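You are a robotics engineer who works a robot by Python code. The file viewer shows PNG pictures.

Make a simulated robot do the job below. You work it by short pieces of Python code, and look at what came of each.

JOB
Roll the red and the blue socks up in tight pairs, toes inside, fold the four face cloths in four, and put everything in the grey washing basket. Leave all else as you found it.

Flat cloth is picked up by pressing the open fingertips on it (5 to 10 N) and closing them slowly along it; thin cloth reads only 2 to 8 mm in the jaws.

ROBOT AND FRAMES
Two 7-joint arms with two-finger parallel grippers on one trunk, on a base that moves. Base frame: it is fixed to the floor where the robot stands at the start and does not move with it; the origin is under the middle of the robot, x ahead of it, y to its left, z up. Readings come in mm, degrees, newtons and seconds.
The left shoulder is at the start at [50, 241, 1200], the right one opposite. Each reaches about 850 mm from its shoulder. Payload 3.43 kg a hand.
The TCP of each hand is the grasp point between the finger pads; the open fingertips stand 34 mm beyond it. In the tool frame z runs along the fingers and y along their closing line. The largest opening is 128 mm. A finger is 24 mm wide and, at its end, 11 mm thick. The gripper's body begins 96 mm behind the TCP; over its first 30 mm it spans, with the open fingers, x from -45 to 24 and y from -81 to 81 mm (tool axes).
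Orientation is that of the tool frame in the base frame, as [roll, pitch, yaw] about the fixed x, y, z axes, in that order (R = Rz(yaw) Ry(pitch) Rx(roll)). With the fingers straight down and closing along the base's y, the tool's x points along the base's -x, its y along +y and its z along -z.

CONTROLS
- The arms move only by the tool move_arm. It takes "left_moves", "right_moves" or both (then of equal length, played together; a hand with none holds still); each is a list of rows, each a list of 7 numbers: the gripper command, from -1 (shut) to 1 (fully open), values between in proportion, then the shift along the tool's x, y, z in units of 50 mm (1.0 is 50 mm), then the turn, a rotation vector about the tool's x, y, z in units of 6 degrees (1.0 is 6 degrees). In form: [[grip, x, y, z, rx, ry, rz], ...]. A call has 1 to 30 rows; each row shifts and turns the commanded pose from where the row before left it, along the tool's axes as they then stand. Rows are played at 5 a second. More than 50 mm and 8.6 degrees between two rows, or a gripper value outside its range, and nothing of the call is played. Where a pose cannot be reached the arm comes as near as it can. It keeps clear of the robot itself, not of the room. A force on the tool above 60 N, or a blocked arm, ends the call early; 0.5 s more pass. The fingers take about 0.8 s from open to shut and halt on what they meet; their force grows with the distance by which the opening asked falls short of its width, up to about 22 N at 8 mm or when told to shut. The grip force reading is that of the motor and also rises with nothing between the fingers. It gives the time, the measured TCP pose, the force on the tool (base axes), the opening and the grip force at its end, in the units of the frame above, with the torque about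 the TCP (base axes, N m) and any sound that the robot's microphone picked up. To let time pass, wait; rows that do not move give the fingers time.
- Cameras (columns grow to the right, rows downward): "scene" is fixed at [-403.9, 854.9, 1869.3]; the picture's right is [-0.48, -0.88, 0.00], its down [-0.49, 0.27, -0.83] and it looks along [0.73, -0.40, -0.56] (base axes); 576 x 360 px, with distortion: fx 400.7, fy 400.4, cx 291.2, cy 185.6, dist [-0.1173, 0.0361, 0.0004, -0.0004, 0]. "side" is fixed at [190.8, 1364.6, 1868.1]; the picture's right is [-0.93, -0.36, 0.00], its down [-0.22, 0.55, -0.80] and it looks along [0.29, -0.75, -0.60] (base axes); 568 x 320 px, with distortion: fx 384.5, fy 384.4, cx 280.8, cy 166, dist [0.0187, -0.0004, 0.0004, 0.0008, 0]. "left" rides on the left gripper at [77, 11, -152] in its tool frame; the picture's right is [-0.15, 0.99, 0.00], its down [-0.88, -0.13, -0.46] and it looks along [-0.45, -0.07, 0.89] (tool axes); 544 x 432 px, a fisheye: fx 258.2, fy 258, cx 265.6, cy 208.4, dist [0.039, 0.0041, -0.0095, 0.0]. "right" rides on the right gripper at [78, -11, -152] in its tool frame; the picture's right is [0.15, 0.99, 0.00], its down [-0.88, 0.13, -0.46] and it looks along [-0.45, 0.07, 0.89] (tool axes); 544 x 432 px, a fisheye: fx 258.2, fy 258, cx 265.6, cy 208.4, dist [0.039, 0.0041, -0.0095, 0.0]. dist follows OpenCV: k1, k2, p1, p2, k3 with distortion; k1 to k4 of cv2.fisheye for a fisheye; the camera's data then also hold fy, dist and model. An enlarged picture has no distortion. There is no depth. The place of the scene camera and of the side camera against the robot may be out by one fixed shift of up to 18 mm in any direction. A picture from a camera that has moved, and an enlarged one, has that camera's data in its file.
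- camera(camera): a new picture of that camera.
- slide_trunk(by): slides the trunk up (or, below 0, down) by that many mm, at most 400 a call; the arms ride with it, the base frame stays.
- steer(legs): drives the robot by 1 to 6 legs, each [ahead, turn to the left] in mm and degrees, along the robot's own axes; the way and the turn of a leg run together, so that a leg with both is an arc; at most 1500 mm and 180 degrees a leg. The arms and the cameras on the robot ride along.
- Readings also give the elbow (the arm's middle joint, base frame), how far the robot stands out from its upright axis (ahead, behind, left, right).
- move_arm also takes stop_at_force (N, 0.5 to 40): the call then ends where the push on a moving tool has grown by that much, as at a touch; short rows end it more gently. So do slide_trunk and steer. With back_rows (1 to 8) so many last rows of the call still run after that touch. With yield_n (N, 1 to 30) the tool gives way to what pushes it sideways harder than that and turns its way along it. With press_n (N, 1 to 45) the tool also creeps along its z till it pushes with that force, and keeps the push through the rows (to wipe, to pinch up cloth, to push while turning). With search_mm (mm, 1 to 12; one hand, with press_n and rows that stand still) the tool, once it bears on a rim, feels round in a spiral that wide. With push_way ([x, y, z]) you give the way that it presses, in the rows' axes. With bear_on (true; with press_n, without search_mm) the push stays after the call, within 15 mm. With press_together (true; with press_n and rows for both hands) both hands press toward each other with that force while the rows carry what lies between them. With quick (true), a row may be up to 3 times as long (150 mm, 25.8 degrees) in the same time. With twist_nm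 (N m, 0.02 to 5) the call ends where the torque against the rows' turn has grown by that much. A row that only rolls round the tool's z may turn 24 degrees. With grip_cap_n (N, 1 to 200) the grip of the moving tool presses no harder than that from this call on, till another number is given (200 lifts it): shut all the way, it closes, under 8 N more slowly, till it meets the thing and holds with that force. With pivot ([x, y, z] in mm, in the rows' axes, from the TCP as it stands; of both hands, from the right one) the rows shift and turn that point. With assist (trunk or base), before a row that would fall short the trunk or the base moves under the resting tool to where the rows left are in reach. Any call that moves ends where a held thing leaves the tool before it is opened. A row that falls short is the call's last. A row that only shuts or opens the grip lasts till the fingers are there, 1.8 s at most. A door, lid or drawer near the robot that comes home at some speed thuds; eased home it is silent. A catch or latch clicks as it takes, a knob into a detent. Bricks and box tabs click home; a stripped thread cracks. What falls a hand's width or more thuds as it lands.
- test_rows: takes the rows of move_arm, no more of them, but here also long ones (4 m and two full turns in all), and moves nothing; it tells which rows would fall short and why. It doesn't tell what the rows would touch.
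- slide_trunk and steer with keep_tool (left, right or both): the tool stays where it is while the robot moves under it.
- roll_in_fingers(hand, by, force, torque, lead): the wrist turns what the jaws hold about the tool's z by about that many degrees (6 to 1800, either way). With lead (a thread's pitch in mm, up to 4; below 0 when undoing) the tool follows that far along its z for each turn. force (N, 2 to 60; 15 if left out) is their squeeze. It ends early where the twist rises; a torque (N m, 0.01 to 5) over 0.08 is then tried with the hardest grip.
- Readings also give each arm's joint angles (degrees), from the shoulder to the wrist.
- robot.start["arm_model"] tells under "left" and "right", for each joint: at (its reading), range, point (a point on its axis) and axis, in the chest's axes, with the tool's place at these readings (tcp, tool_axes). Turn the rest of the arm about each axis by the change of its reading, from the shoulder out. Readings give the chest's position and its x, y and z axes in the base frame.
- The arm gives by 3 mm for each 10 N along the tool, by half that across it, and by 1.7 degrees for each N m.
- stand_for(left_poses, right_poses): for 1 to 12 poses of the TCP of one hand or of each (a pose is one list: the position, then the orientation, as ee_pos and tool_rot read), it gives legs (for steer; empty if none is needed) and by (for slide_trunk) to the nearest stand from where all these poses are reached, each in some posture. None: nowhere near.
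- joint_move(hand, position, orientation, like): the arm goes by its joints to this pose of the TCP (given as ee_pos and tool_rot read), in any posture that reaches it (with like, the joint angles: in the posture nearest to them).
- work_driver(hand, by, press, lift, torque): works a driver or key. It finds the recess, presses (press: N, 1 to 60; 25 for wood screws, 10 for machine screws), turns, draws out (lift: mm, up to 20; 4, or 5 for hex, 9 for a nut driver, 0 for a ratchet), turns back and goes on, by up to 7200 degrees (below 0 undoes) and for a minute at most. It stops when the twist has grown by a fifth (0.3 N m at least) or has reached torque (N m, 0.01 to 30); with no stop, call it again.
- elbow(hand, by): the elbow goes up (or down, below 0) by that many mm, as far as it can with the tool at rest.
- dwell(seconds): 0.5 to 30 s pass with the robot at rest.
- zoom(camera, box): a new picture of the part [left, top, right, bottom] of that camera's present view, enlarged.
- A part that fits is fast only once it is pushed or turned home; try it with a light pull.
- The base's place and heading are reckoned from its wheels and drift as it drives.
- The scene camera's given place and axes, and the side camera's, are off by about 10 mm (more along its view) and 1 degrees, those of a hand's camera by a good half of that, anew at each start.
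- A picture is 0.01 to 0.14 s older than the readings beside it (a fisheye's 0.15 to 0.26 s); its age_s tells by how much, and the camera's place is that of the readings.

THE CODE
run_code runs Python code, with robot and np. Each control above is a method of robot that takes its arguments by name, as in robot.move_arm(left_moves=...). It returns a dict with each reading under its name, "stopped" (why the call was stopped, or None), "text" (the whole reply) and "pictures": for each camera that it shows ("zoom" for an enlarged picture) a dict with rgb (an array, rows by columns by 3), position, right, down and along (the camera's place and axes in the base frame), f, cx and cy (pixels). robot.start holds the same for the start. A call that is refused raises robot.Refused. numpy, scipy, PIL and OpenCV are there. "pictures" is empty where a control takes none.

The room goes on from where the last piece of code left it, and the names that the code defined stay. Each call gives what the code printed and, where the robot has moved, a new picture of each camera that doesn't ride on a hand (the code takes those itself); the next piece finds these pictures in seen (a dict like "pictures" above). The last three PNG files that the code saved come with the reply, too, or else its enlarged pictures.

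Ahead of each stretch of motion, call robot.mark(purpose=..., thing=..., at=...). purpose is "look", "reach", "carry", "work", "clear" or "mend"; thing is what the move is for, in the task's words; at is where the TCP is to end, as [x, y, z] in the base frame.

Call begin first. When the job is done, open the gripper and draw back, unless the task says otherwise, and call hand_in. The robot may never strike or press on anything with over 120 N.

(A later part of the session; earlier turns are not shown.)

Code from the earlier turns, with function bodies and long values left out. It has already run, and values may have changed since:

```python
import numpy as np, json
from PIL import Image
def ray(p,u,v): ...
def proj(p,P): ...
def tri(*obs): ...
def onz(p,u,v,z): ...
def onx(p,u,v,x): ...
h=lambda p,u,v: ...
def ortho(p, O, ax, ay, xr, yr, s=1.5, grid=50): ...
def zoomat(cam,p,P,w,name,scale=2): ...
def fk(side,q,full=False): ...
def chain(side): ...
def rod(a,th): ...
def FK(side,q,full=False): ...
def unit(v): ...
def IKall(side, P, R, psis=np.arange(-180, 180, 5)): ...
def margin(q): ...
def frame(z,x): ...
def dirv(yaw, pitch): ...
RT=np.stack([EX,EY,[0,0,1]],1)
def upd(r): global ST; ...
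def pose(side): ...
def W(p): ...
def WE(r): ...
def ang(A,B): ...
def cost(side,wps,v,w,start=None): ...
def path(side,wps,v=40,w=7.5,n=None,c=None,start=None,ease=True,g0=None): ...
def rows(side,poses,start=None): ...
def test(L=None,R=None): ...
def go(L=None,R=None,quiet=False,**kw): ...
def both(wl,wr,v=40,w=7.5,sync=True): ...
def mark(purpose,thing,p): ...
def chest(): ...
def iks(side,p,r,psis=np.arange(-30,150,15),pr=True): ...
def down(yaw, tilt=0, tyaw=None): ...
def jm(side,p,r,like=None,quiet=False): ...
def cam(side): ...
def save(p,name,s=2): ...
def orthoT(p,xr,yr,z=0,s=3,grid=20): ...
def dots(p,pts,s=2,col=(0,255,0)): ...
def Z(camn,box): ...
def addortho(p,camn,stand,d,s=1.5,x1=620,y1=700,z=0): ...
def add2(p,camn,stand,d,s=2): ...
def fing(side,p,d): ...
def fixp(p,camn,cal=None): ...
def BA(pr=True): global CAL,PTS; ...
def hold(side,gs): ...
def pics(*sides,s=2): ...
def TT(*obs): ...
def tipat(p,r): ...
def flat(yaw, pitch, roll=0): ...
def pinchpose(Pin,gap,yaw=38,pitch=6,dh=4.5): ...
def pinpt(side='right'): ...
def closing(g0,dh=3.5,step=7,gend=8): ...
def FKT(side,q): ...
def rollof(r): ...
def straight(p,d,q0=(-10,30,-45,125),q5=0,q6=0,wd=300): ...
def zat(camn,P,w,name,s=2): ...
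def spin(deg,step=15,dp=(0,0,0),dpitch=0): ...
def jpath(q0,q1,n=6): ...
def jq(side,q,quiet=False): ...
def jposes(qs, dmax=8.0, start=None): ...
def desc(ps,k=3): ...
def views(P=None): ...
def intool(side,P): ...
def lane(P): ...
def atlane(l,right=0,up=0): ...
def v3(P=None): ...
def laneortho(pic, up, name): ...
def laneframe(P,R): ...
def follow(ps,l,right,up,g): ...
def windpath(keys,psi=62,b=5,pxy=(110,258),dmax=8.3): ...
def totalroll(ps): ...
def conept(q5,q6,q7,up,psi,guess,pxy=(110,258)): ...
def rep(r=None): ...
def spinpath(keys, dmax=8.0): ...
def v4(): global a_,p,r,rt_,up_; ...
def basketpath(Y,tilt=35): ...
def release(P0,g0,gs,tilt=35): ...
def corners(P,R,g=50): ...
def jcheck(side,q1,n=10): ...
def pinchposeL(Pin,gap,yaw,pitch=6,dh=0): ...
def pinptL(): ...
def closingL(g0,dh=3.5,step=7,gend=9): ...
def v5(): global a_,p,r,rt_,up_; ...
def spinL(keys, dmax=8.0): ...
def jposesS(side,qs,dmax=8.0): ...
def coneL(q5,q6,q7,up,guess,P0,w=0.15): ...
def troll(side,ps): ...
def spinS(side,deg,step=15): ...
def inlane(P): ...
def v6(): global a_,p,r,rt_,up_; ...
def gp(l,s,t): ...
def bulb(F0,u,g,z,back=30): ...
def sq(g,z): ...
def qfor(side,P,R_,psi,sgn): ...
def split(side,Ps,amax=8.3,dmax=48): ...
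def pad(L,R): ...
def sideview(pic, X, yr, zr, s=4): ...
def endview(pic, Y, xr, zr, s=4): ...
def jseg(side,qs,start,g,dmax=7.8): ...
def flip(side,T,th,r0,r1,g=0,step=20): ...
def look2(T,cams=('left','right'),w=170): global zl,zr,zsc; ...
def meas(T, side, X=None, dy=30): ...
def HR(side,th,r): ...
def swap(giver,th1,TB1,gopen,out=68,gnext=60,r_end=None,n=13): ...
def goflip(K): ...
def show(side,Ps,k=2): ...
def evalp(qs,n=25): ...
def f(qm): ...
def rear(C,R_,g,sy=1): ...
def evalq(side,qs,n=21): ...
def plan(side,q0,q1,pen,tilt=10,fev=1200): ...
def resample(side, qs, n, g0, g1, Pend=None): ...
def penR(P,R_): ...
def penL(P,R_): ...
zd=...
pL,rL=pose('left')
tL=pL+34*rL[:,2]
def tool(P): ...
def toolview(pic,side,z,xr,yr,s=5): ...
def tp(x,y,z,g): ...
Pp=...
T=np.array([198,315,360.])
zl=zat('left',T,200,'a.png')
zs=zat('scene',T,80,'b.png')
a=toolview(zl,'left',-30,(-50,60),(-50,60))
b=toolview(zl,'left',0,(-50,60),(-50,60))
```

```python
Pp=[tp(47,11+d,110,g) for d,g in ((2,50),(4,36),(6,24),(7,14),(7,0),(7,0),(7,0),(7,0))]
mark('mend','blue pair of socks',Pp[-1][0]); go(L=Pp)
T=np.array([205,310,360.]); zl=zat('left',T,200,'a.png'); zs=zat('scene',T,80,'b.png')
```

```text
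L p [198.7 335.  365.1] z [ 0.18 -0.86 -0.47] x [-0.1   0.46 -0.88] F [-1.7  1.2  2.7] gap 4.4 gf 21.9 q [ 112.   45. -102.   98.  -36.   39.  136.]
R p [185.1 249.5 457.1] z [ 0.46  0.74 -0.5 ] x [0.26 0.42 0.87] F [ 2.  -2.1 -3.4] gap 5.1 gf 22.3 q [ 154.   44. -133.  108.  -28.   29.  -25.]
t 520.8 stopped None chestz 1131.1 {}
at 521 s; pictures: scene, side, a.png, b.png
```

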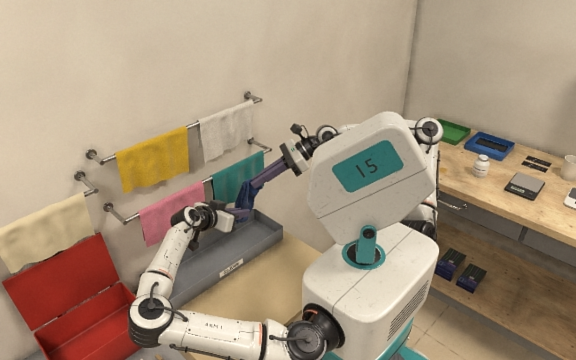

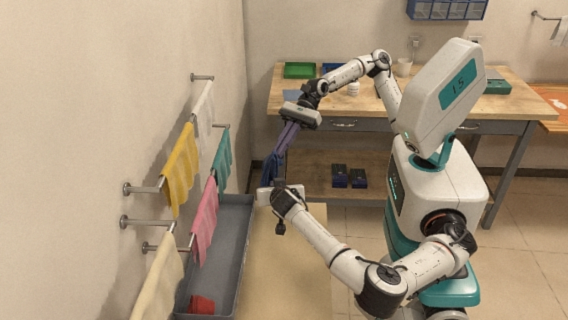

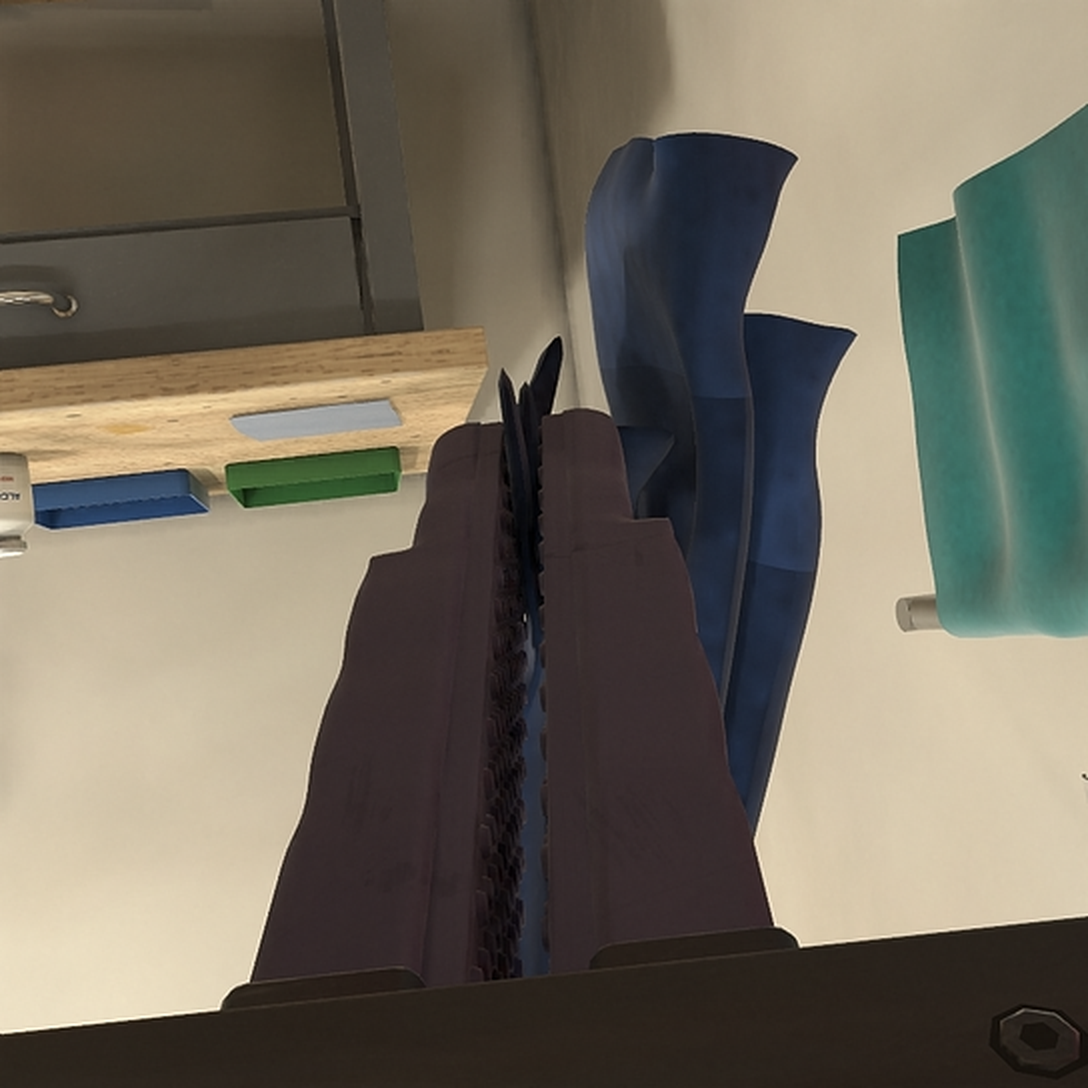

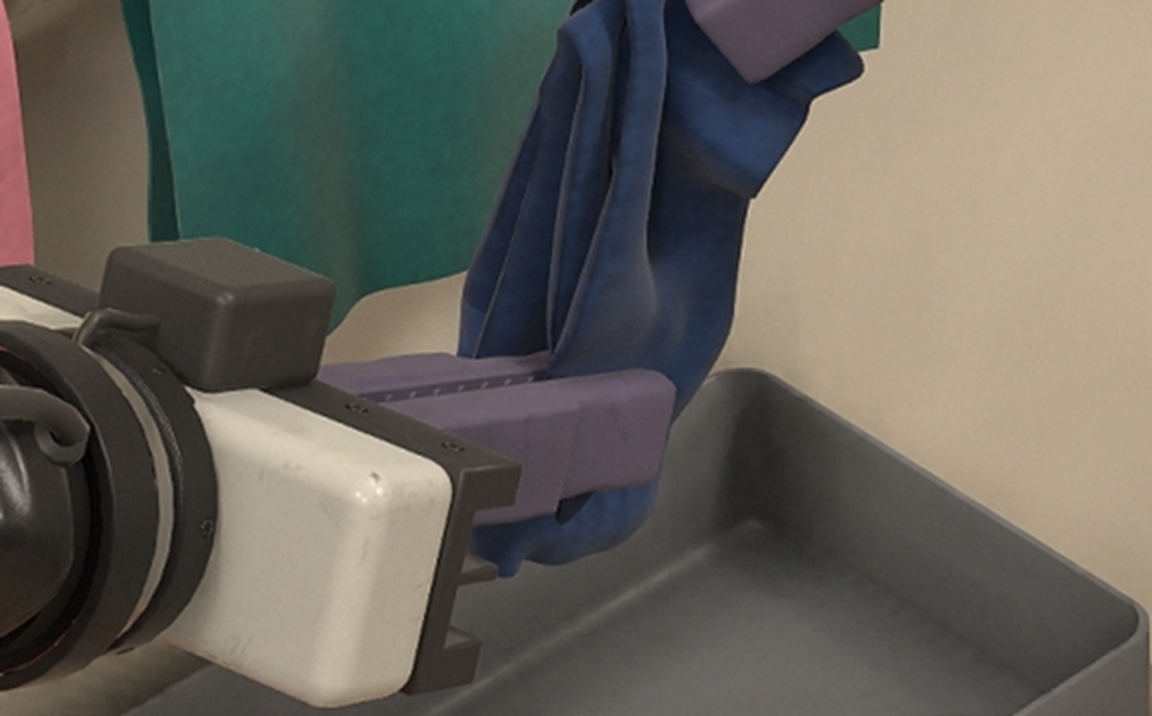

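```python
TB=np.array([178,322,345.])
RL=flat(-90,-10,180); RLm=flat(-84,10,180)
Rm_=flat(70,26,-18); Re_=flat(80,20,-45)
Lp,Rp=both([(tipat([190,314,348],RLm),RLm,0),(tipat(TB,RL),RL,0)],[(tipat([224,287,420],Rm_),Rm_,0),(tipat([236,297,372],Re_),Re_,0)],v=16,w=6)
for (a,ra,_),(b,rb,_) in zip(Lp,Rp): print((a+34*ra[:,2]).round(),(b+34*rb[:,2]).round(),np.linalg.norm(a+19*ra[:,2]-12*ra[:,0]-(b+34*rb[:,2])).round())
pe=Rp[-1][0]
Rp2=[(pe,Re_,34)]*3+[(pe-Re_[:,2]*d,Re_,40) for d in (5,20,45)]
RT_=flat(90,10,-180); R90=flat(87,14,-110)
Rp3=path('right',[(tipat([205,245,372],R90),R90,50),(tipat(TB-dirv(90,10)*75+[6,0,0],RT_),RT_,60)],start=(Rp2[-1][0],Re_),g0=40,w=7.8,ease=False)
print(len(Lp),len(Rp2),len(Rp3))
K=pad(Lp,Rp+Rp2+Rp3); test(L=K['L'],R=K['R'])
```

```text
[202. 307. 349.] [205. 277. 438.] 82.0
[198. 310. 348.] [213. 280. 433.] 80.0
[193. 312. 348.] [220. 284. 426.] 79.0
[190. 314. 348.] [224. 287. 419.] 78.0
[187. 316. 347.] [228. 290. 411.] 77.0
[184. 318. 347.] [232. 292. 401.] 76.0
[181. 320. 346.] [234. 294. 390.] 75.0
[179. 321. 345.] [236. 296. 378.] 74.0
[178. 322. 345.] [236. 297. 372.] 74.0
9 6 18
test 33 rows: every row is in reach
at 521 s; pictures: scene, side
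```

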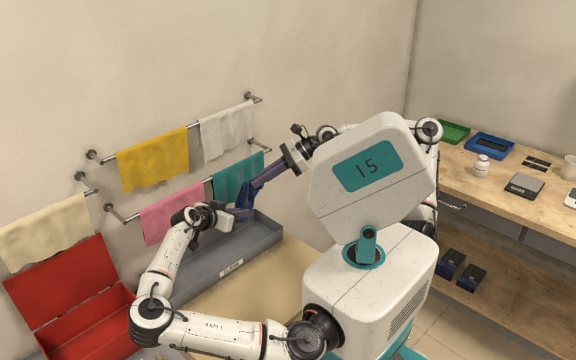

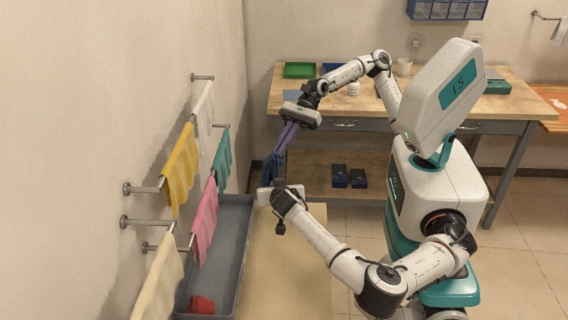

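```python
mark('work','blue pair of socks',Rp[-1][0]); go(L=Lp,R=Rp,quiet=True)
zl=zat('left',TB,200,'a.png')
mark('clear','blue pair of socks',Rp2[-1][0]); go(R=Rp2)
zl2=zat('left',TB,200,'b.png'); zs=zat('scene',TB+[0,0,-50],110,'c.png')
```

```text
L p [178.6 355.7 339.1] z [ 0.01 -0.99  0.17] x [-0.   -0.17 -0.99] F [-4.9  1.3  1.5] gap 4.4 gf 21.8 q [ 66.  48. -70.  94.  -5.  48.  84.]
R p [223.7 223.5 398.6] z [ 0.16  0.92 -0.35] x [0.74 0.12 0.66] F [ 3.9 -2.5 -4.6] gap 39.8 gf 0.1 q [ 122.   50. -117.   90.   -7.   48.  -27.]
t 524.9 stopped None chestz 1131.7 {}
at 525 s; pictures: scene, side, a.png, b.png, c.png
```

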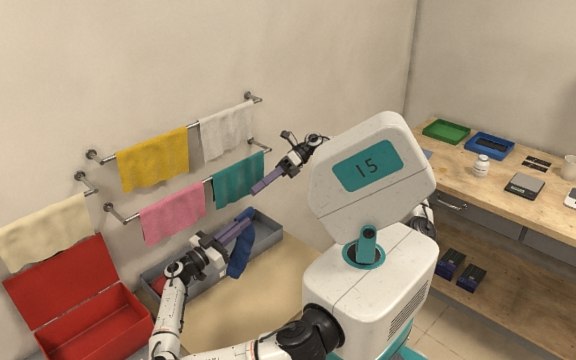

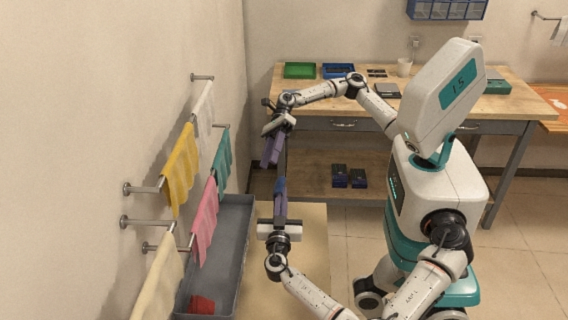

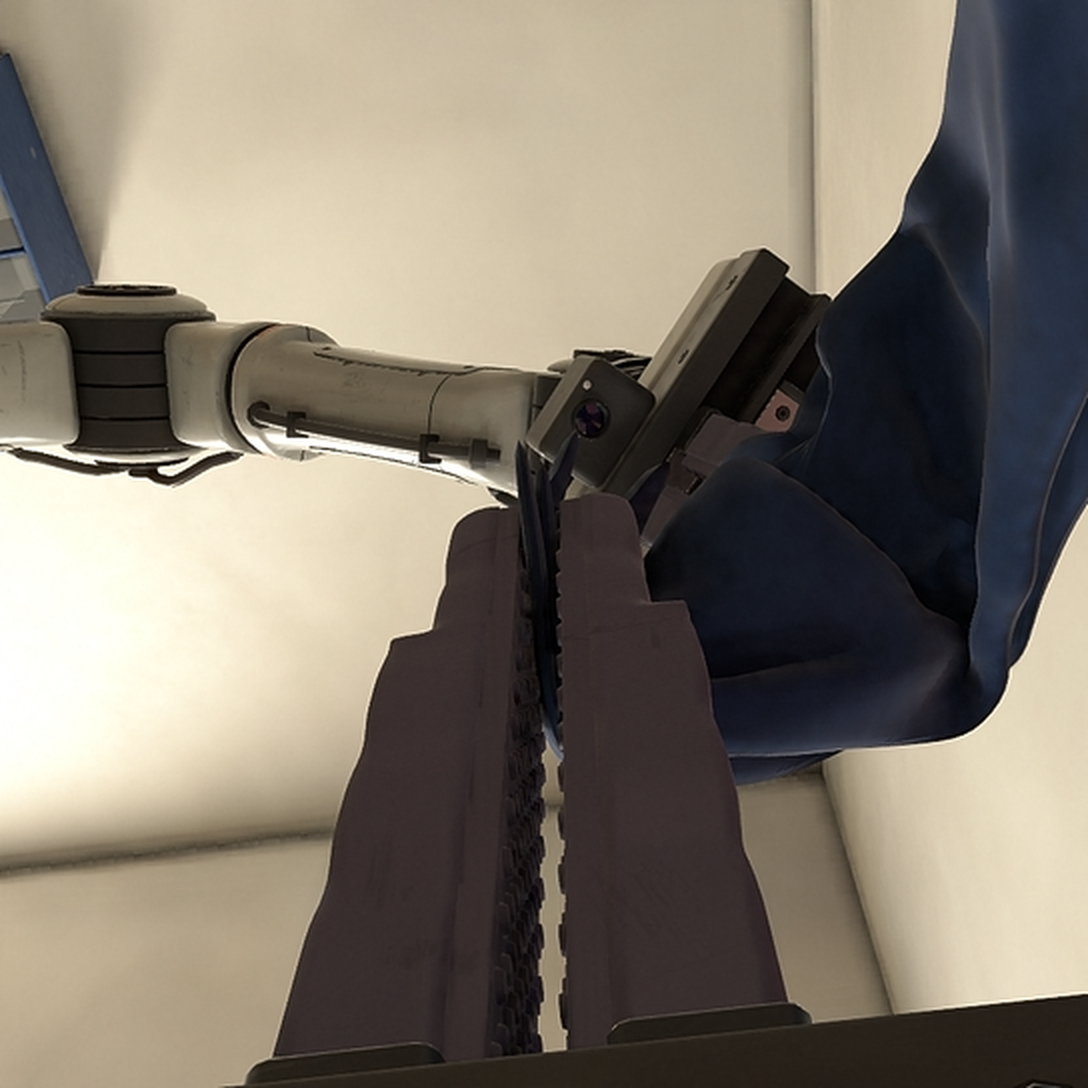

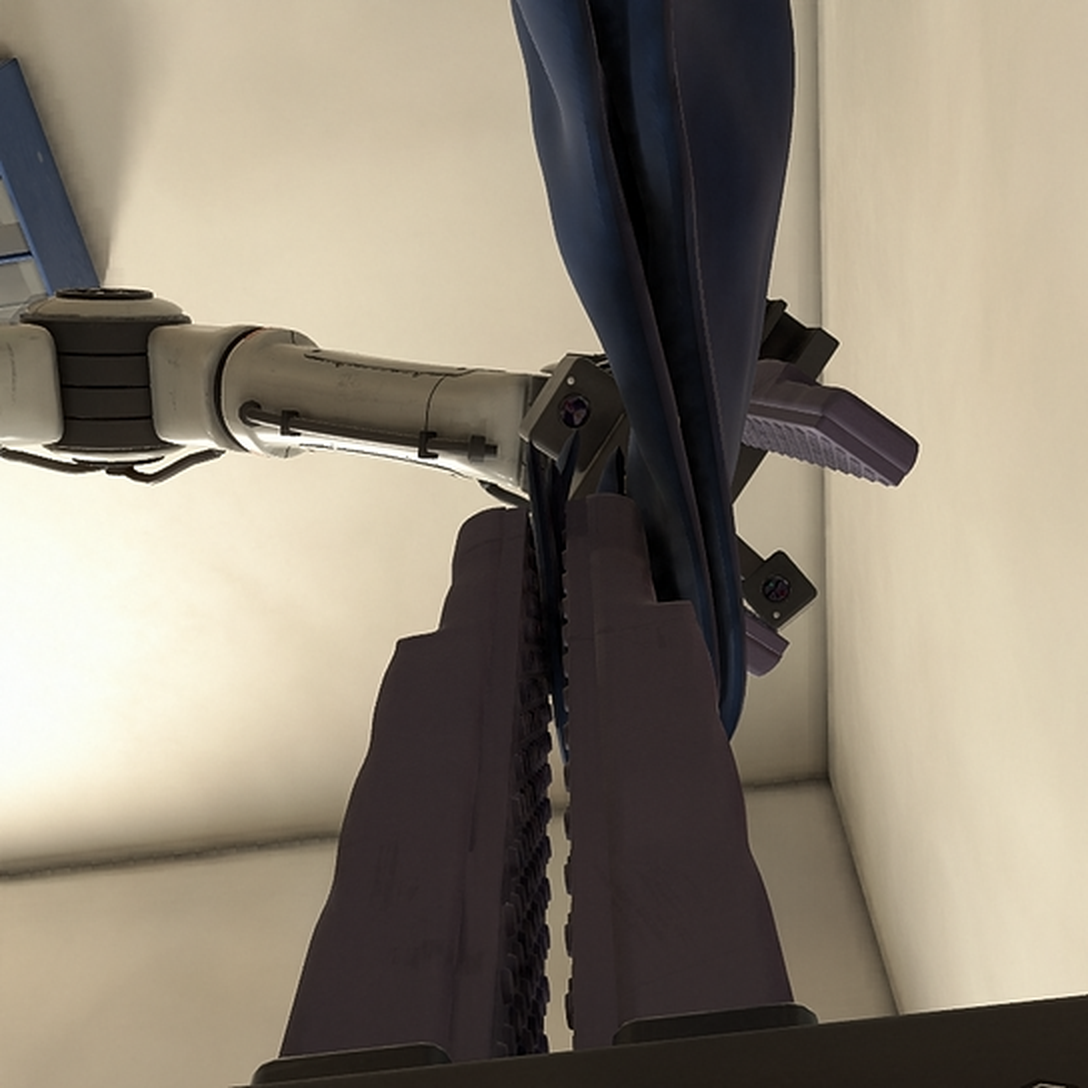

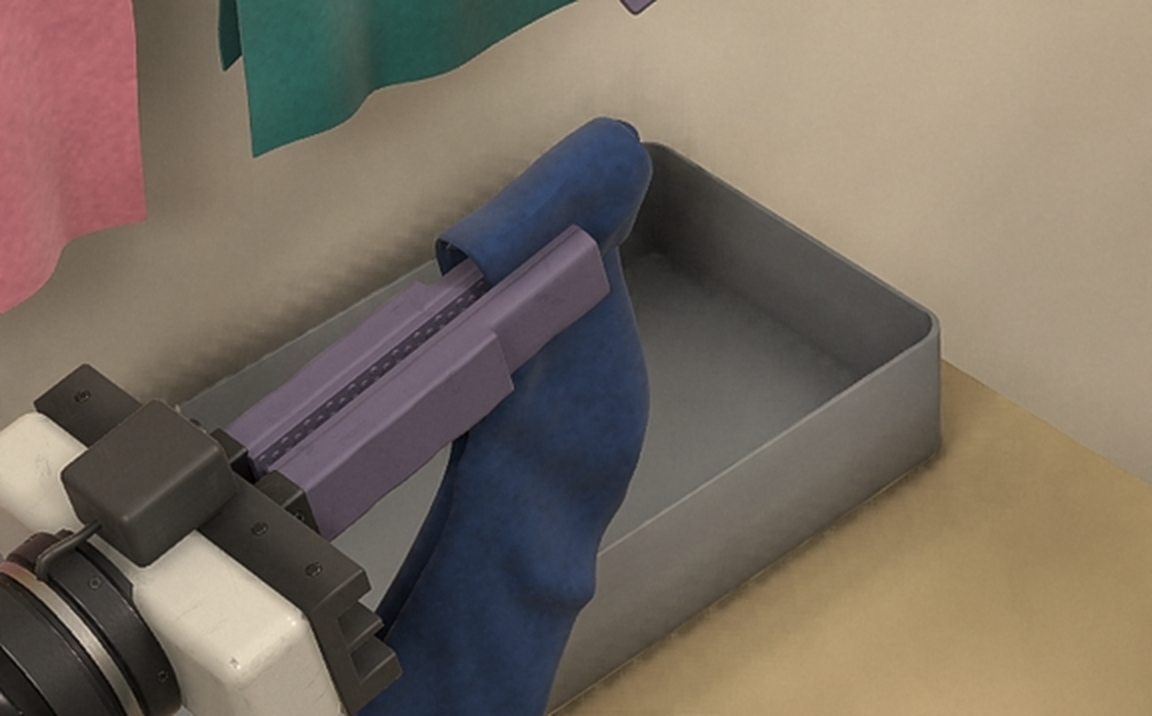

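```python
Rp3=path('right',[(tipat([205,245,372],R90),R90,50),(tipat(TB-dirv(90,10)*72+[6,0,0],RT_),RT_,60)],w=7.8)
test(R=Rp3)
mark('reach','blue pair of socks',Rp3[-1][0]); go(R=Rp3)
zz,zs=meas(TB,'right',dy=28)
```

```text
test 19 rows: every row is in reach
L p [178.5 355.7 339.2] z [ 0.   -0.99  0.17] x [-0.   -0.17 -0.99] F [-3.8  0.7  1.2] gap 4.4 gf 21.5 q [ 66.  48. -70.  94.  -5.  48.  84.]
R p [184.1 218.4 363.5] z [ 0.    0.98 -0.17] x [-0.   -0.17 -0.98] F [ 3.8 -2.1 -4.7] gap 59.8 gf 0.1 q [ 118.   52. -125.   92.   13.   56.   82.]
t 532.2 stopped None chestz 1131.0 {}
at 532 s; pictures: scene, side, x.png, d.png
```

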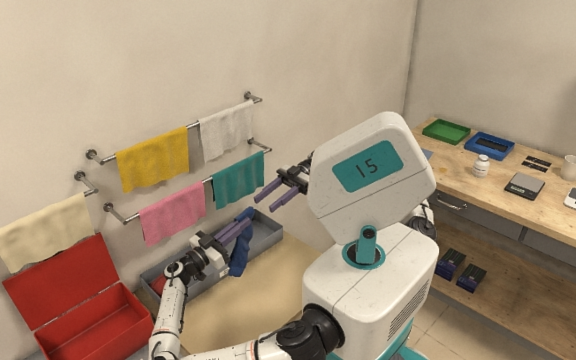

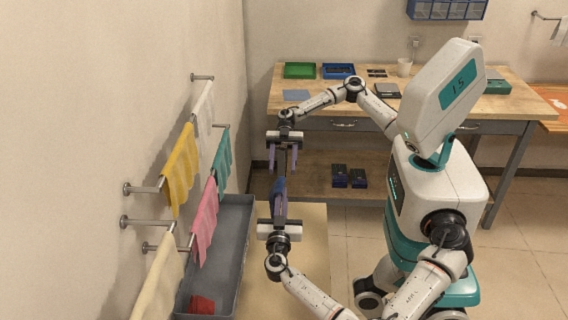

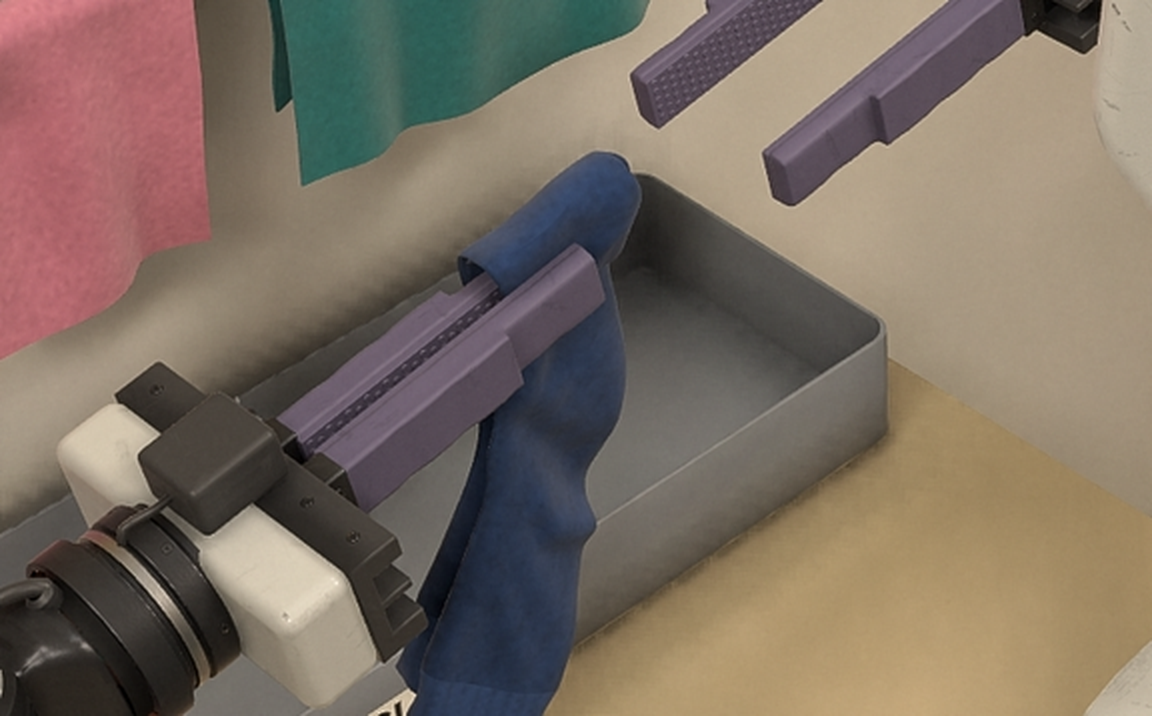

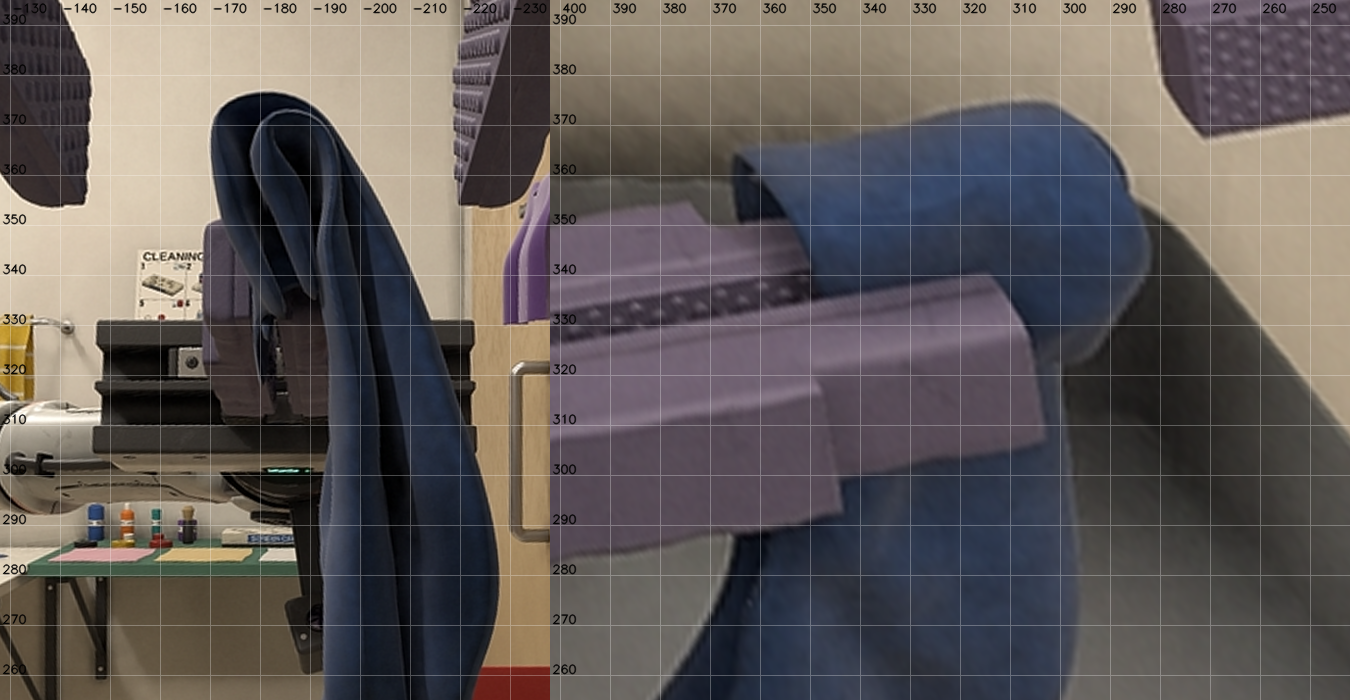

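```python
tR=np.array([186.,316.5,347.5])
Pp=path('right',[(tipat(tR-dirv(90,10)*25+[1,0,0],RT_),RT_,56),(tipat(tR,RT_),RT_,52)],v=20)
Pp+=[(tipat(tR,RT_),RT_,g) for g in (30,0,0,0,0)]
mark('reach','blue pair of socks',Pp[-1][0]); go(R=Pp)
zr=zat('right',TB,170,'a.png'); zs=zat('scene',TB+[0,0,-15],70,'b.png')
```

```text
L p [179.9 356.4 339.2] z [ 0.01 -0.98  0.17] x [-0.   -0.17 -0.98] F [-1.   2.1  0.8] gap 4.4 gf 22.1 q [ 66.  48. -70.  94.  -5.  47.  84.]
R p [183.8 283.2 353.1] z [-0.    0.99 -0.17] x [ 0.   -0.17 -0.99] F [ 1.9 -4.2 -3.4] gap 7.8 gf 13.6 q [ 114.   46. -121.   94.   15.   47.   80.]
t 535.8 stopped None chestz 1131.0 {}
at 536 s; pictures: scene, side, a.png, b.png
```

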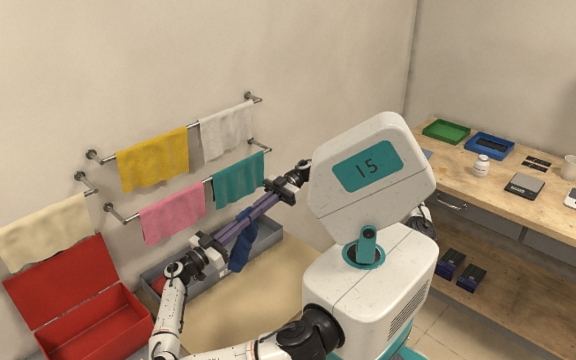

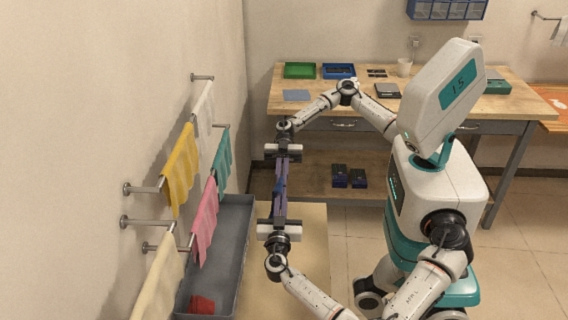

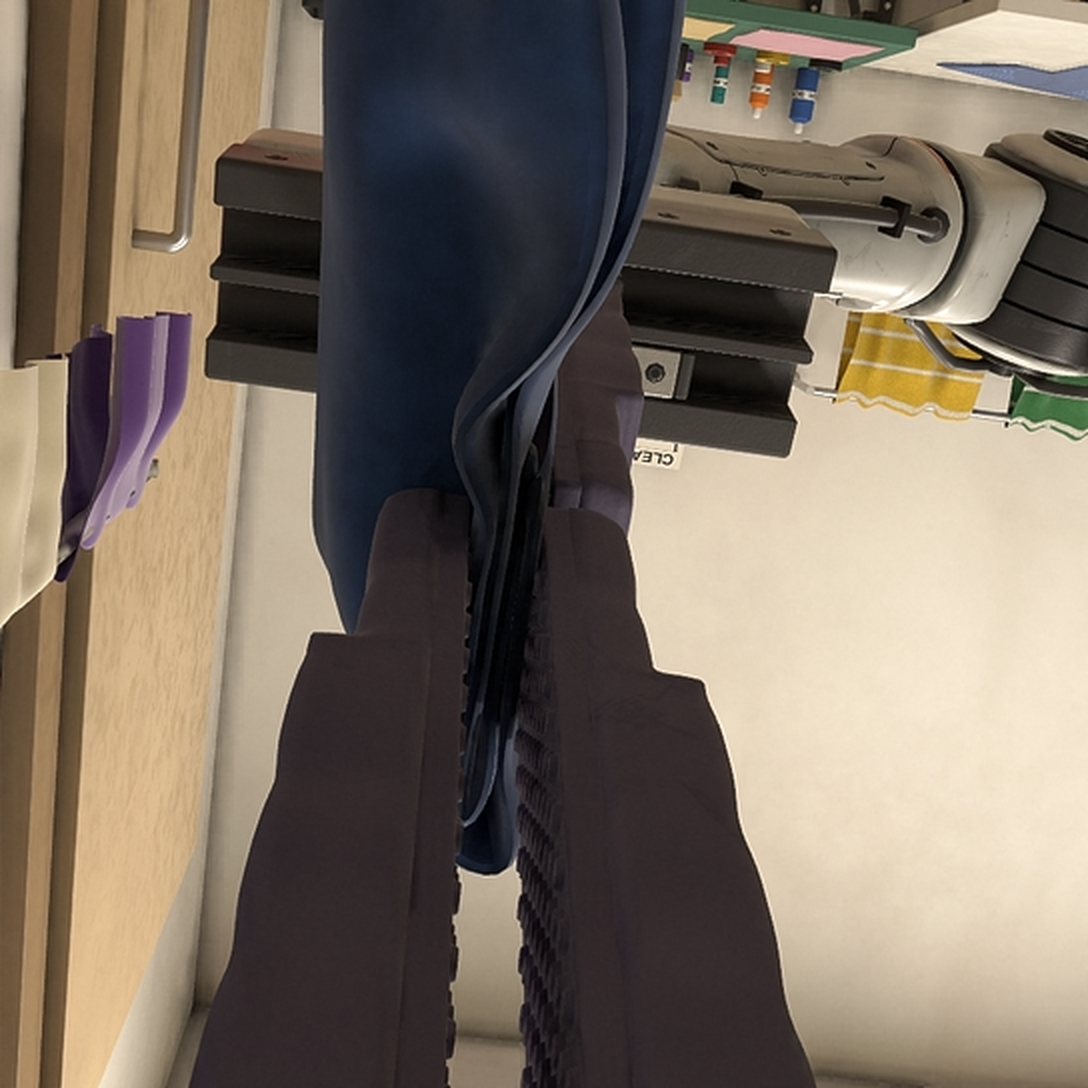

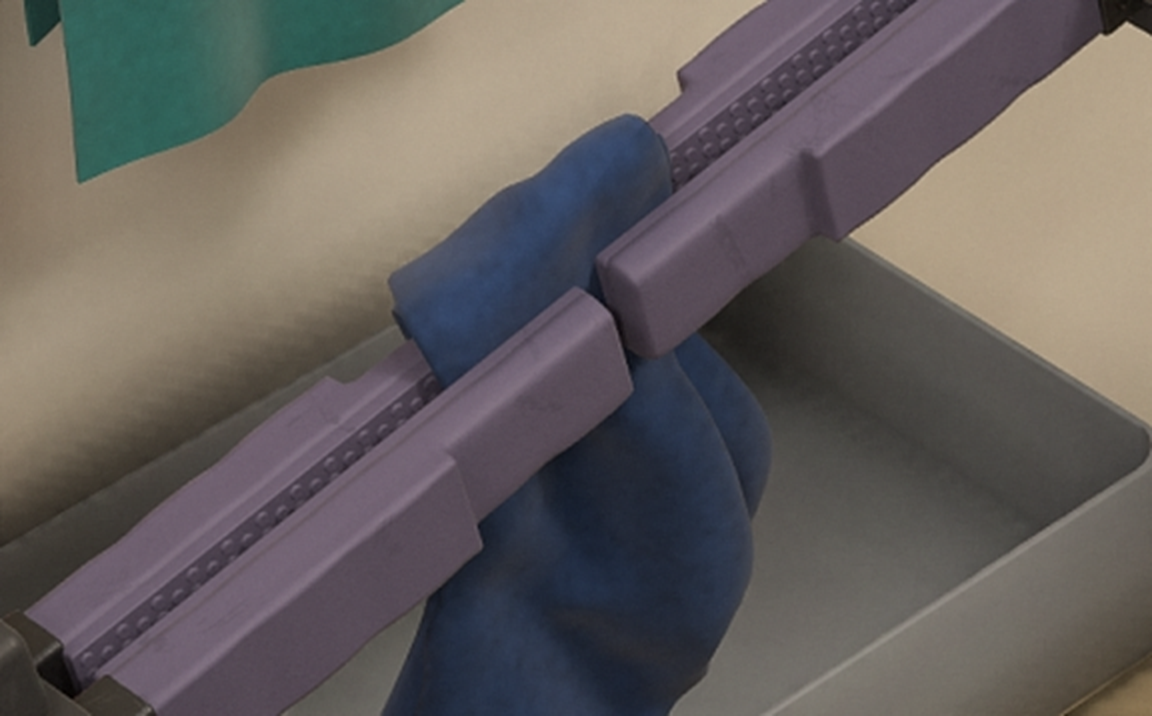

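```python
def release(side,gopen,dx,out=68):
    pg,rg=pose(side)
    A=[(pg+[dx*k,0,0],rg,gopen) for k in(.3,.8,1)]
    return A+[(pg+[dx,0,0]-rg[:,2]*d,rg,gopen) for d in (out*.06,out*.22,out*.48,out*.75,out*.95)]
def turn(side,th1,T1,r0,r1,g0,g1,n=13,start=None):
    p,r=start or pose(side); sg=1 if side=='right' else -1; th0=-np.degrees(np.arcsin(r[2,2]))*sg; t0=p+34*r[:,2]
    w=np.ones(n); w[0]=w[-1]=.5; u=np.cumsum(w)/w.sum(); out=[]
    for x in u:
        R_=HR(side,th0+(th1-th0)*x,r0+(r1-r0)*x); out.append((tipat(t0+(np.array(T1,float)-t0)*x,R_),R_,g0+(g1-g0)*x))
    return out
A=release('left',17,-5)
mark('clear','blue pair of socks',A[-1][0]); go(L=A,quiet=True)
TB=np.array([180,316.5,347.5])
B=turn('right',10,TB,-180,0,0,0)
A2=turn('left',10,TB+dirv(90,10)*78+[6,0,0],180,180,17,64)
t=test(L=A2,R=B)
zl=zat('left',TB,150,'a.png')
```

```text
test 13 rows: every row is in reach
at 539 s; pictures: scene, side, a.png
```

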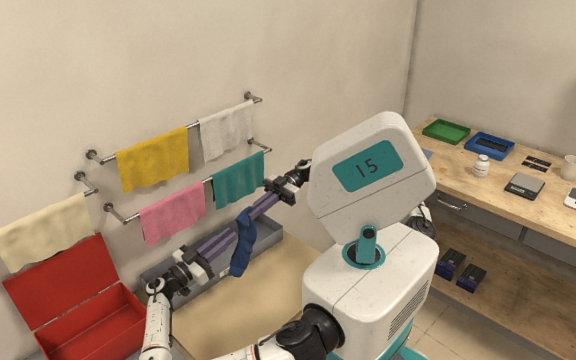

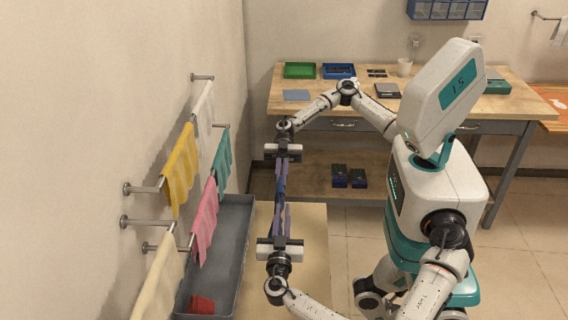

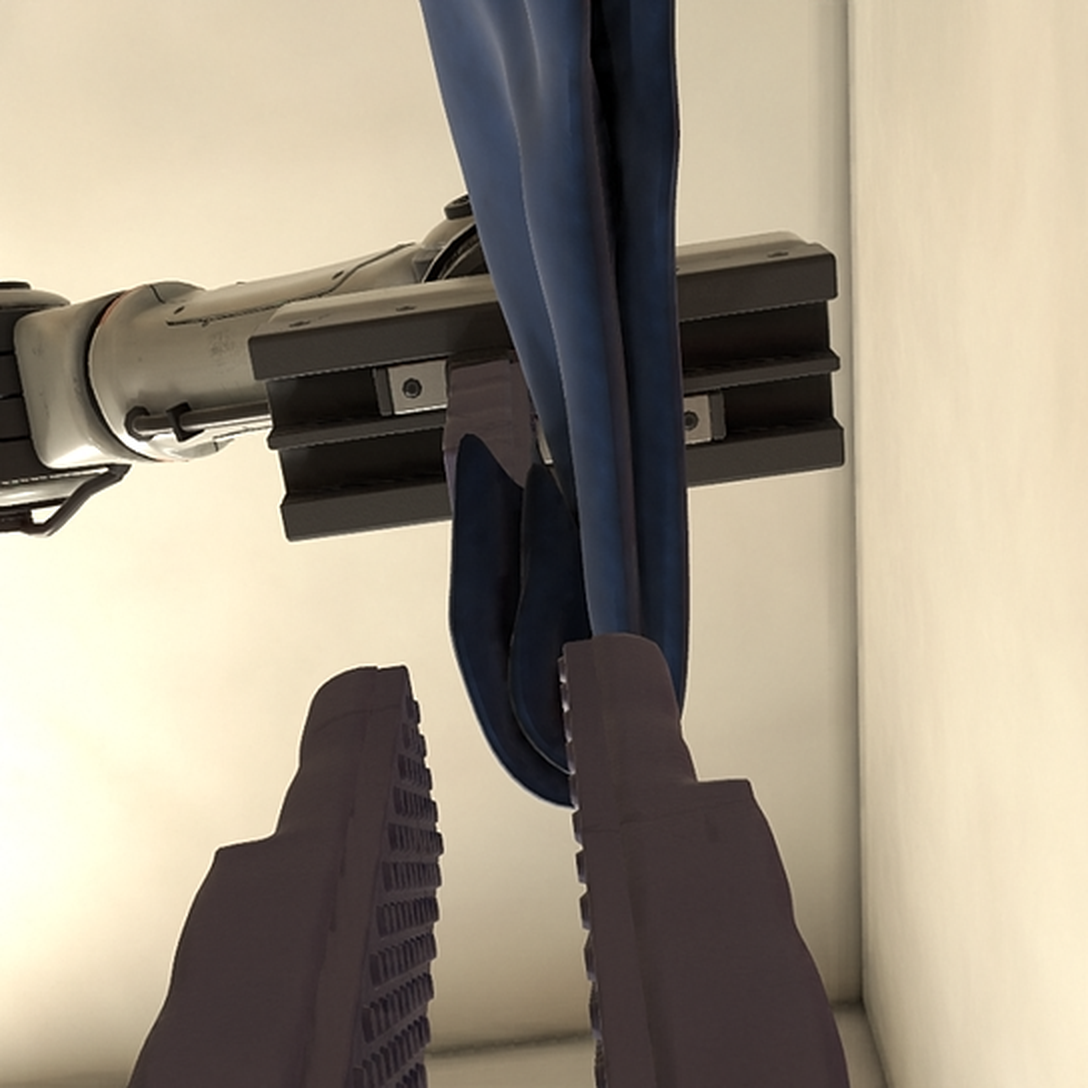

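```python
mark('work','blue pair of socks',B[-1][0]); go(L=A2,R=B)
zz,zs=meas(TB,'left',dy=35)
```

```text
L p [187.1 426.6 327.7] z [-0.01 -0.98  0.18] x [ 0.   -0.18 -0.98] F [-3.3 -0.3  1.6] gap 62.6 gf 0.0 q [ 65.  54. -70.  87.  -2.  60.  83.]
R p [180.9 282.8 353.8] z [-0.01  0.98 -0.18] x [0.   0.18 0.98] F [ 3.7 -2.1 -3.5] gap 7.1 gf 12.7 q [ 84.  49. -78.  95. -25.  48. -70.]
t 541.8 stopped None chestz 1129.6 {}
at 542 s; pictures: scene, side, x.png, d.png
```

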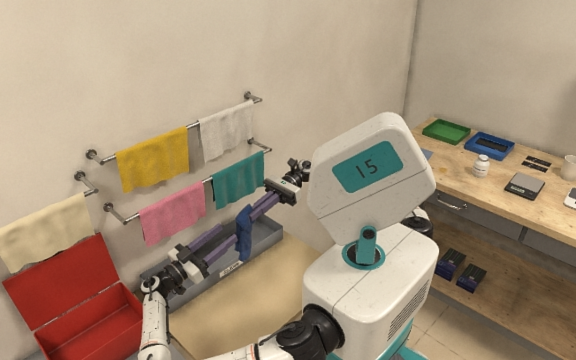

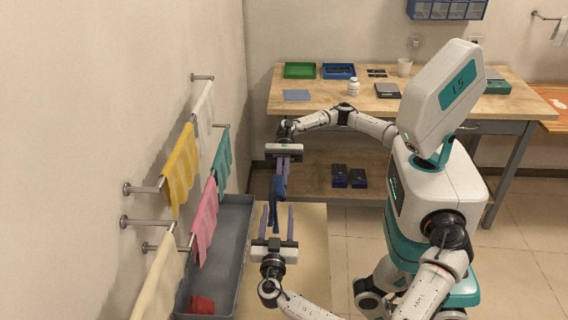

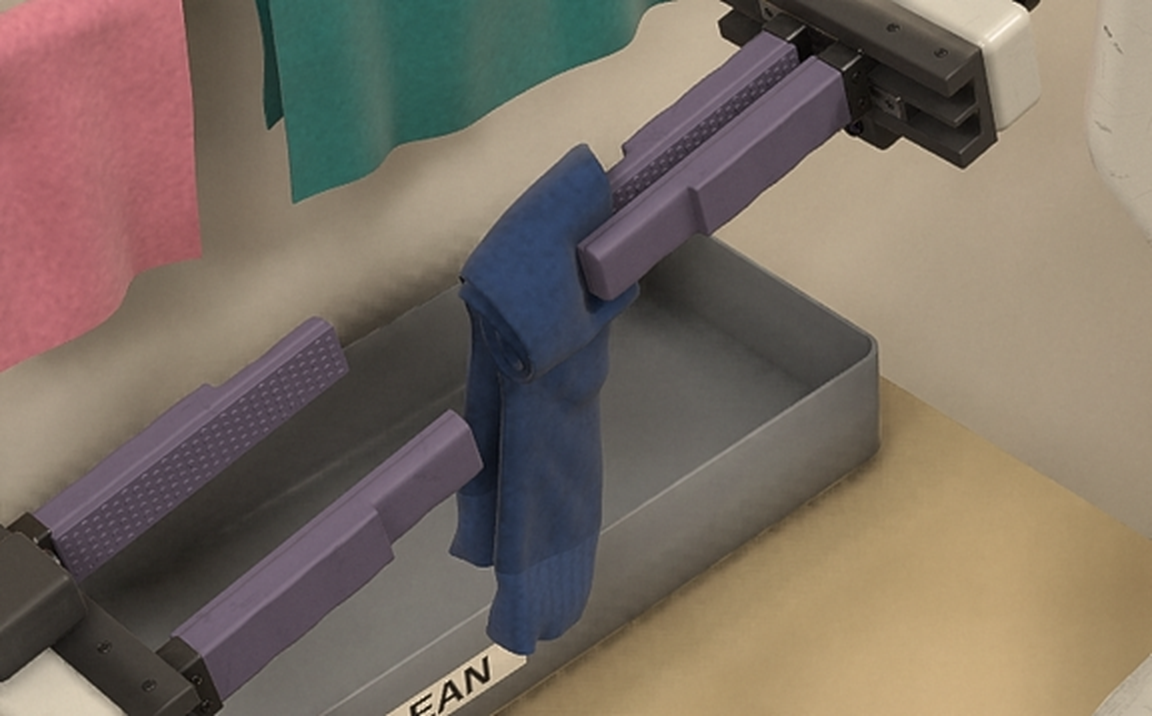

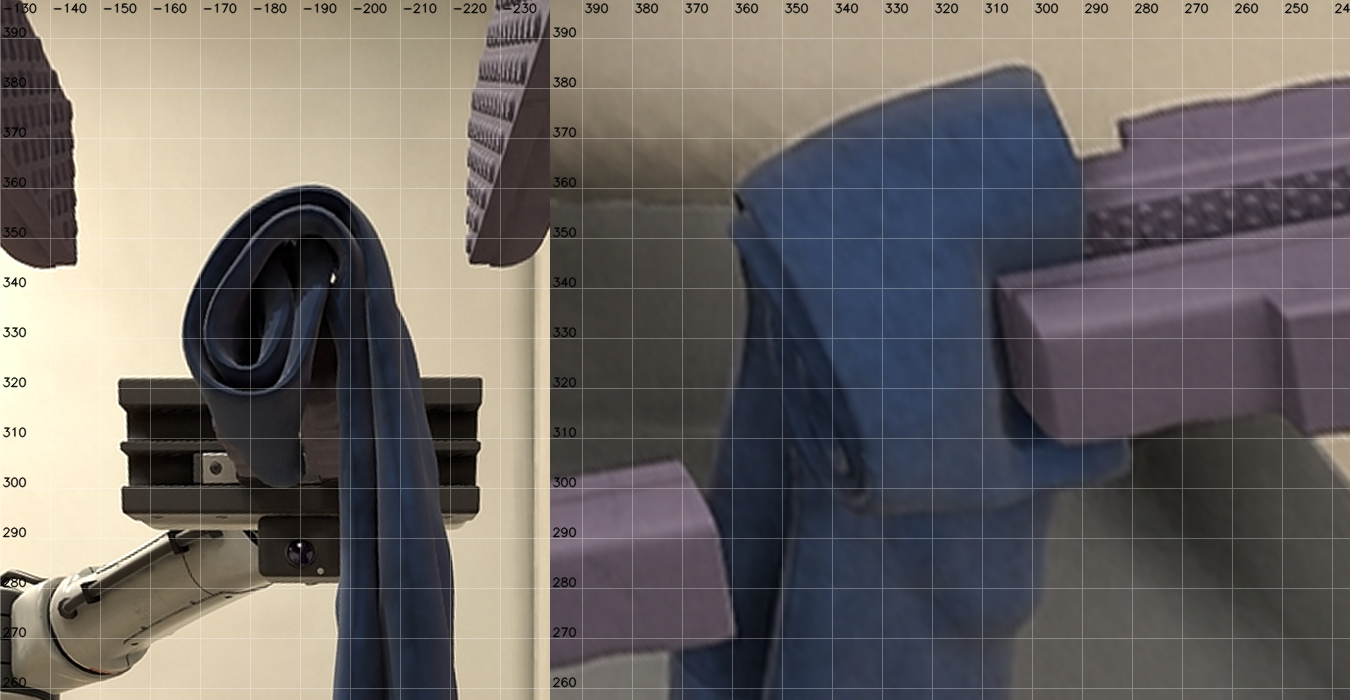

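```python
RL=flat(-90,0,180); tLt=np.array([188.,324.,332.5])
Pp=path('left',[(tipat(tLt+[-1,40,0],RL),RL,64),(tipat(tLt,RL),RL,60)],v=20,w=5)
Pp+=[(tipat(tLt,RL),RL,g) for g in (30,0,0,0,0)]
mark('reach','blue pair of socks',Pp[-1][0]); go(L=Pp)
zl=zat('left',TB,170,'a.png'); zs=zat('scene',TB+[0,0,-25],70,'b.png')
```

```text
L p [186.1 357.5 332.8] z [-0. -1. -0.] x [-0.  0. -1.] F [-5.8  1.3  1.3] gap 10.5 gf 21.6 q [ 74.  49. -76.  92. -13.  48.  94.]
R p [182.5 282.1 353.6] z [ 0.    0.98 -0.18] x [0.   0.18 0.98] F [ 7.2 -1.7 -5.2] gap 7.5 gf 13.3 q [ 84.  50. -78.  95. -25.  48. -69.]
t 545.7 stopped None chestz 1129.6 {}
at 546 s; pictures: scene, side, a.png, b.png
```

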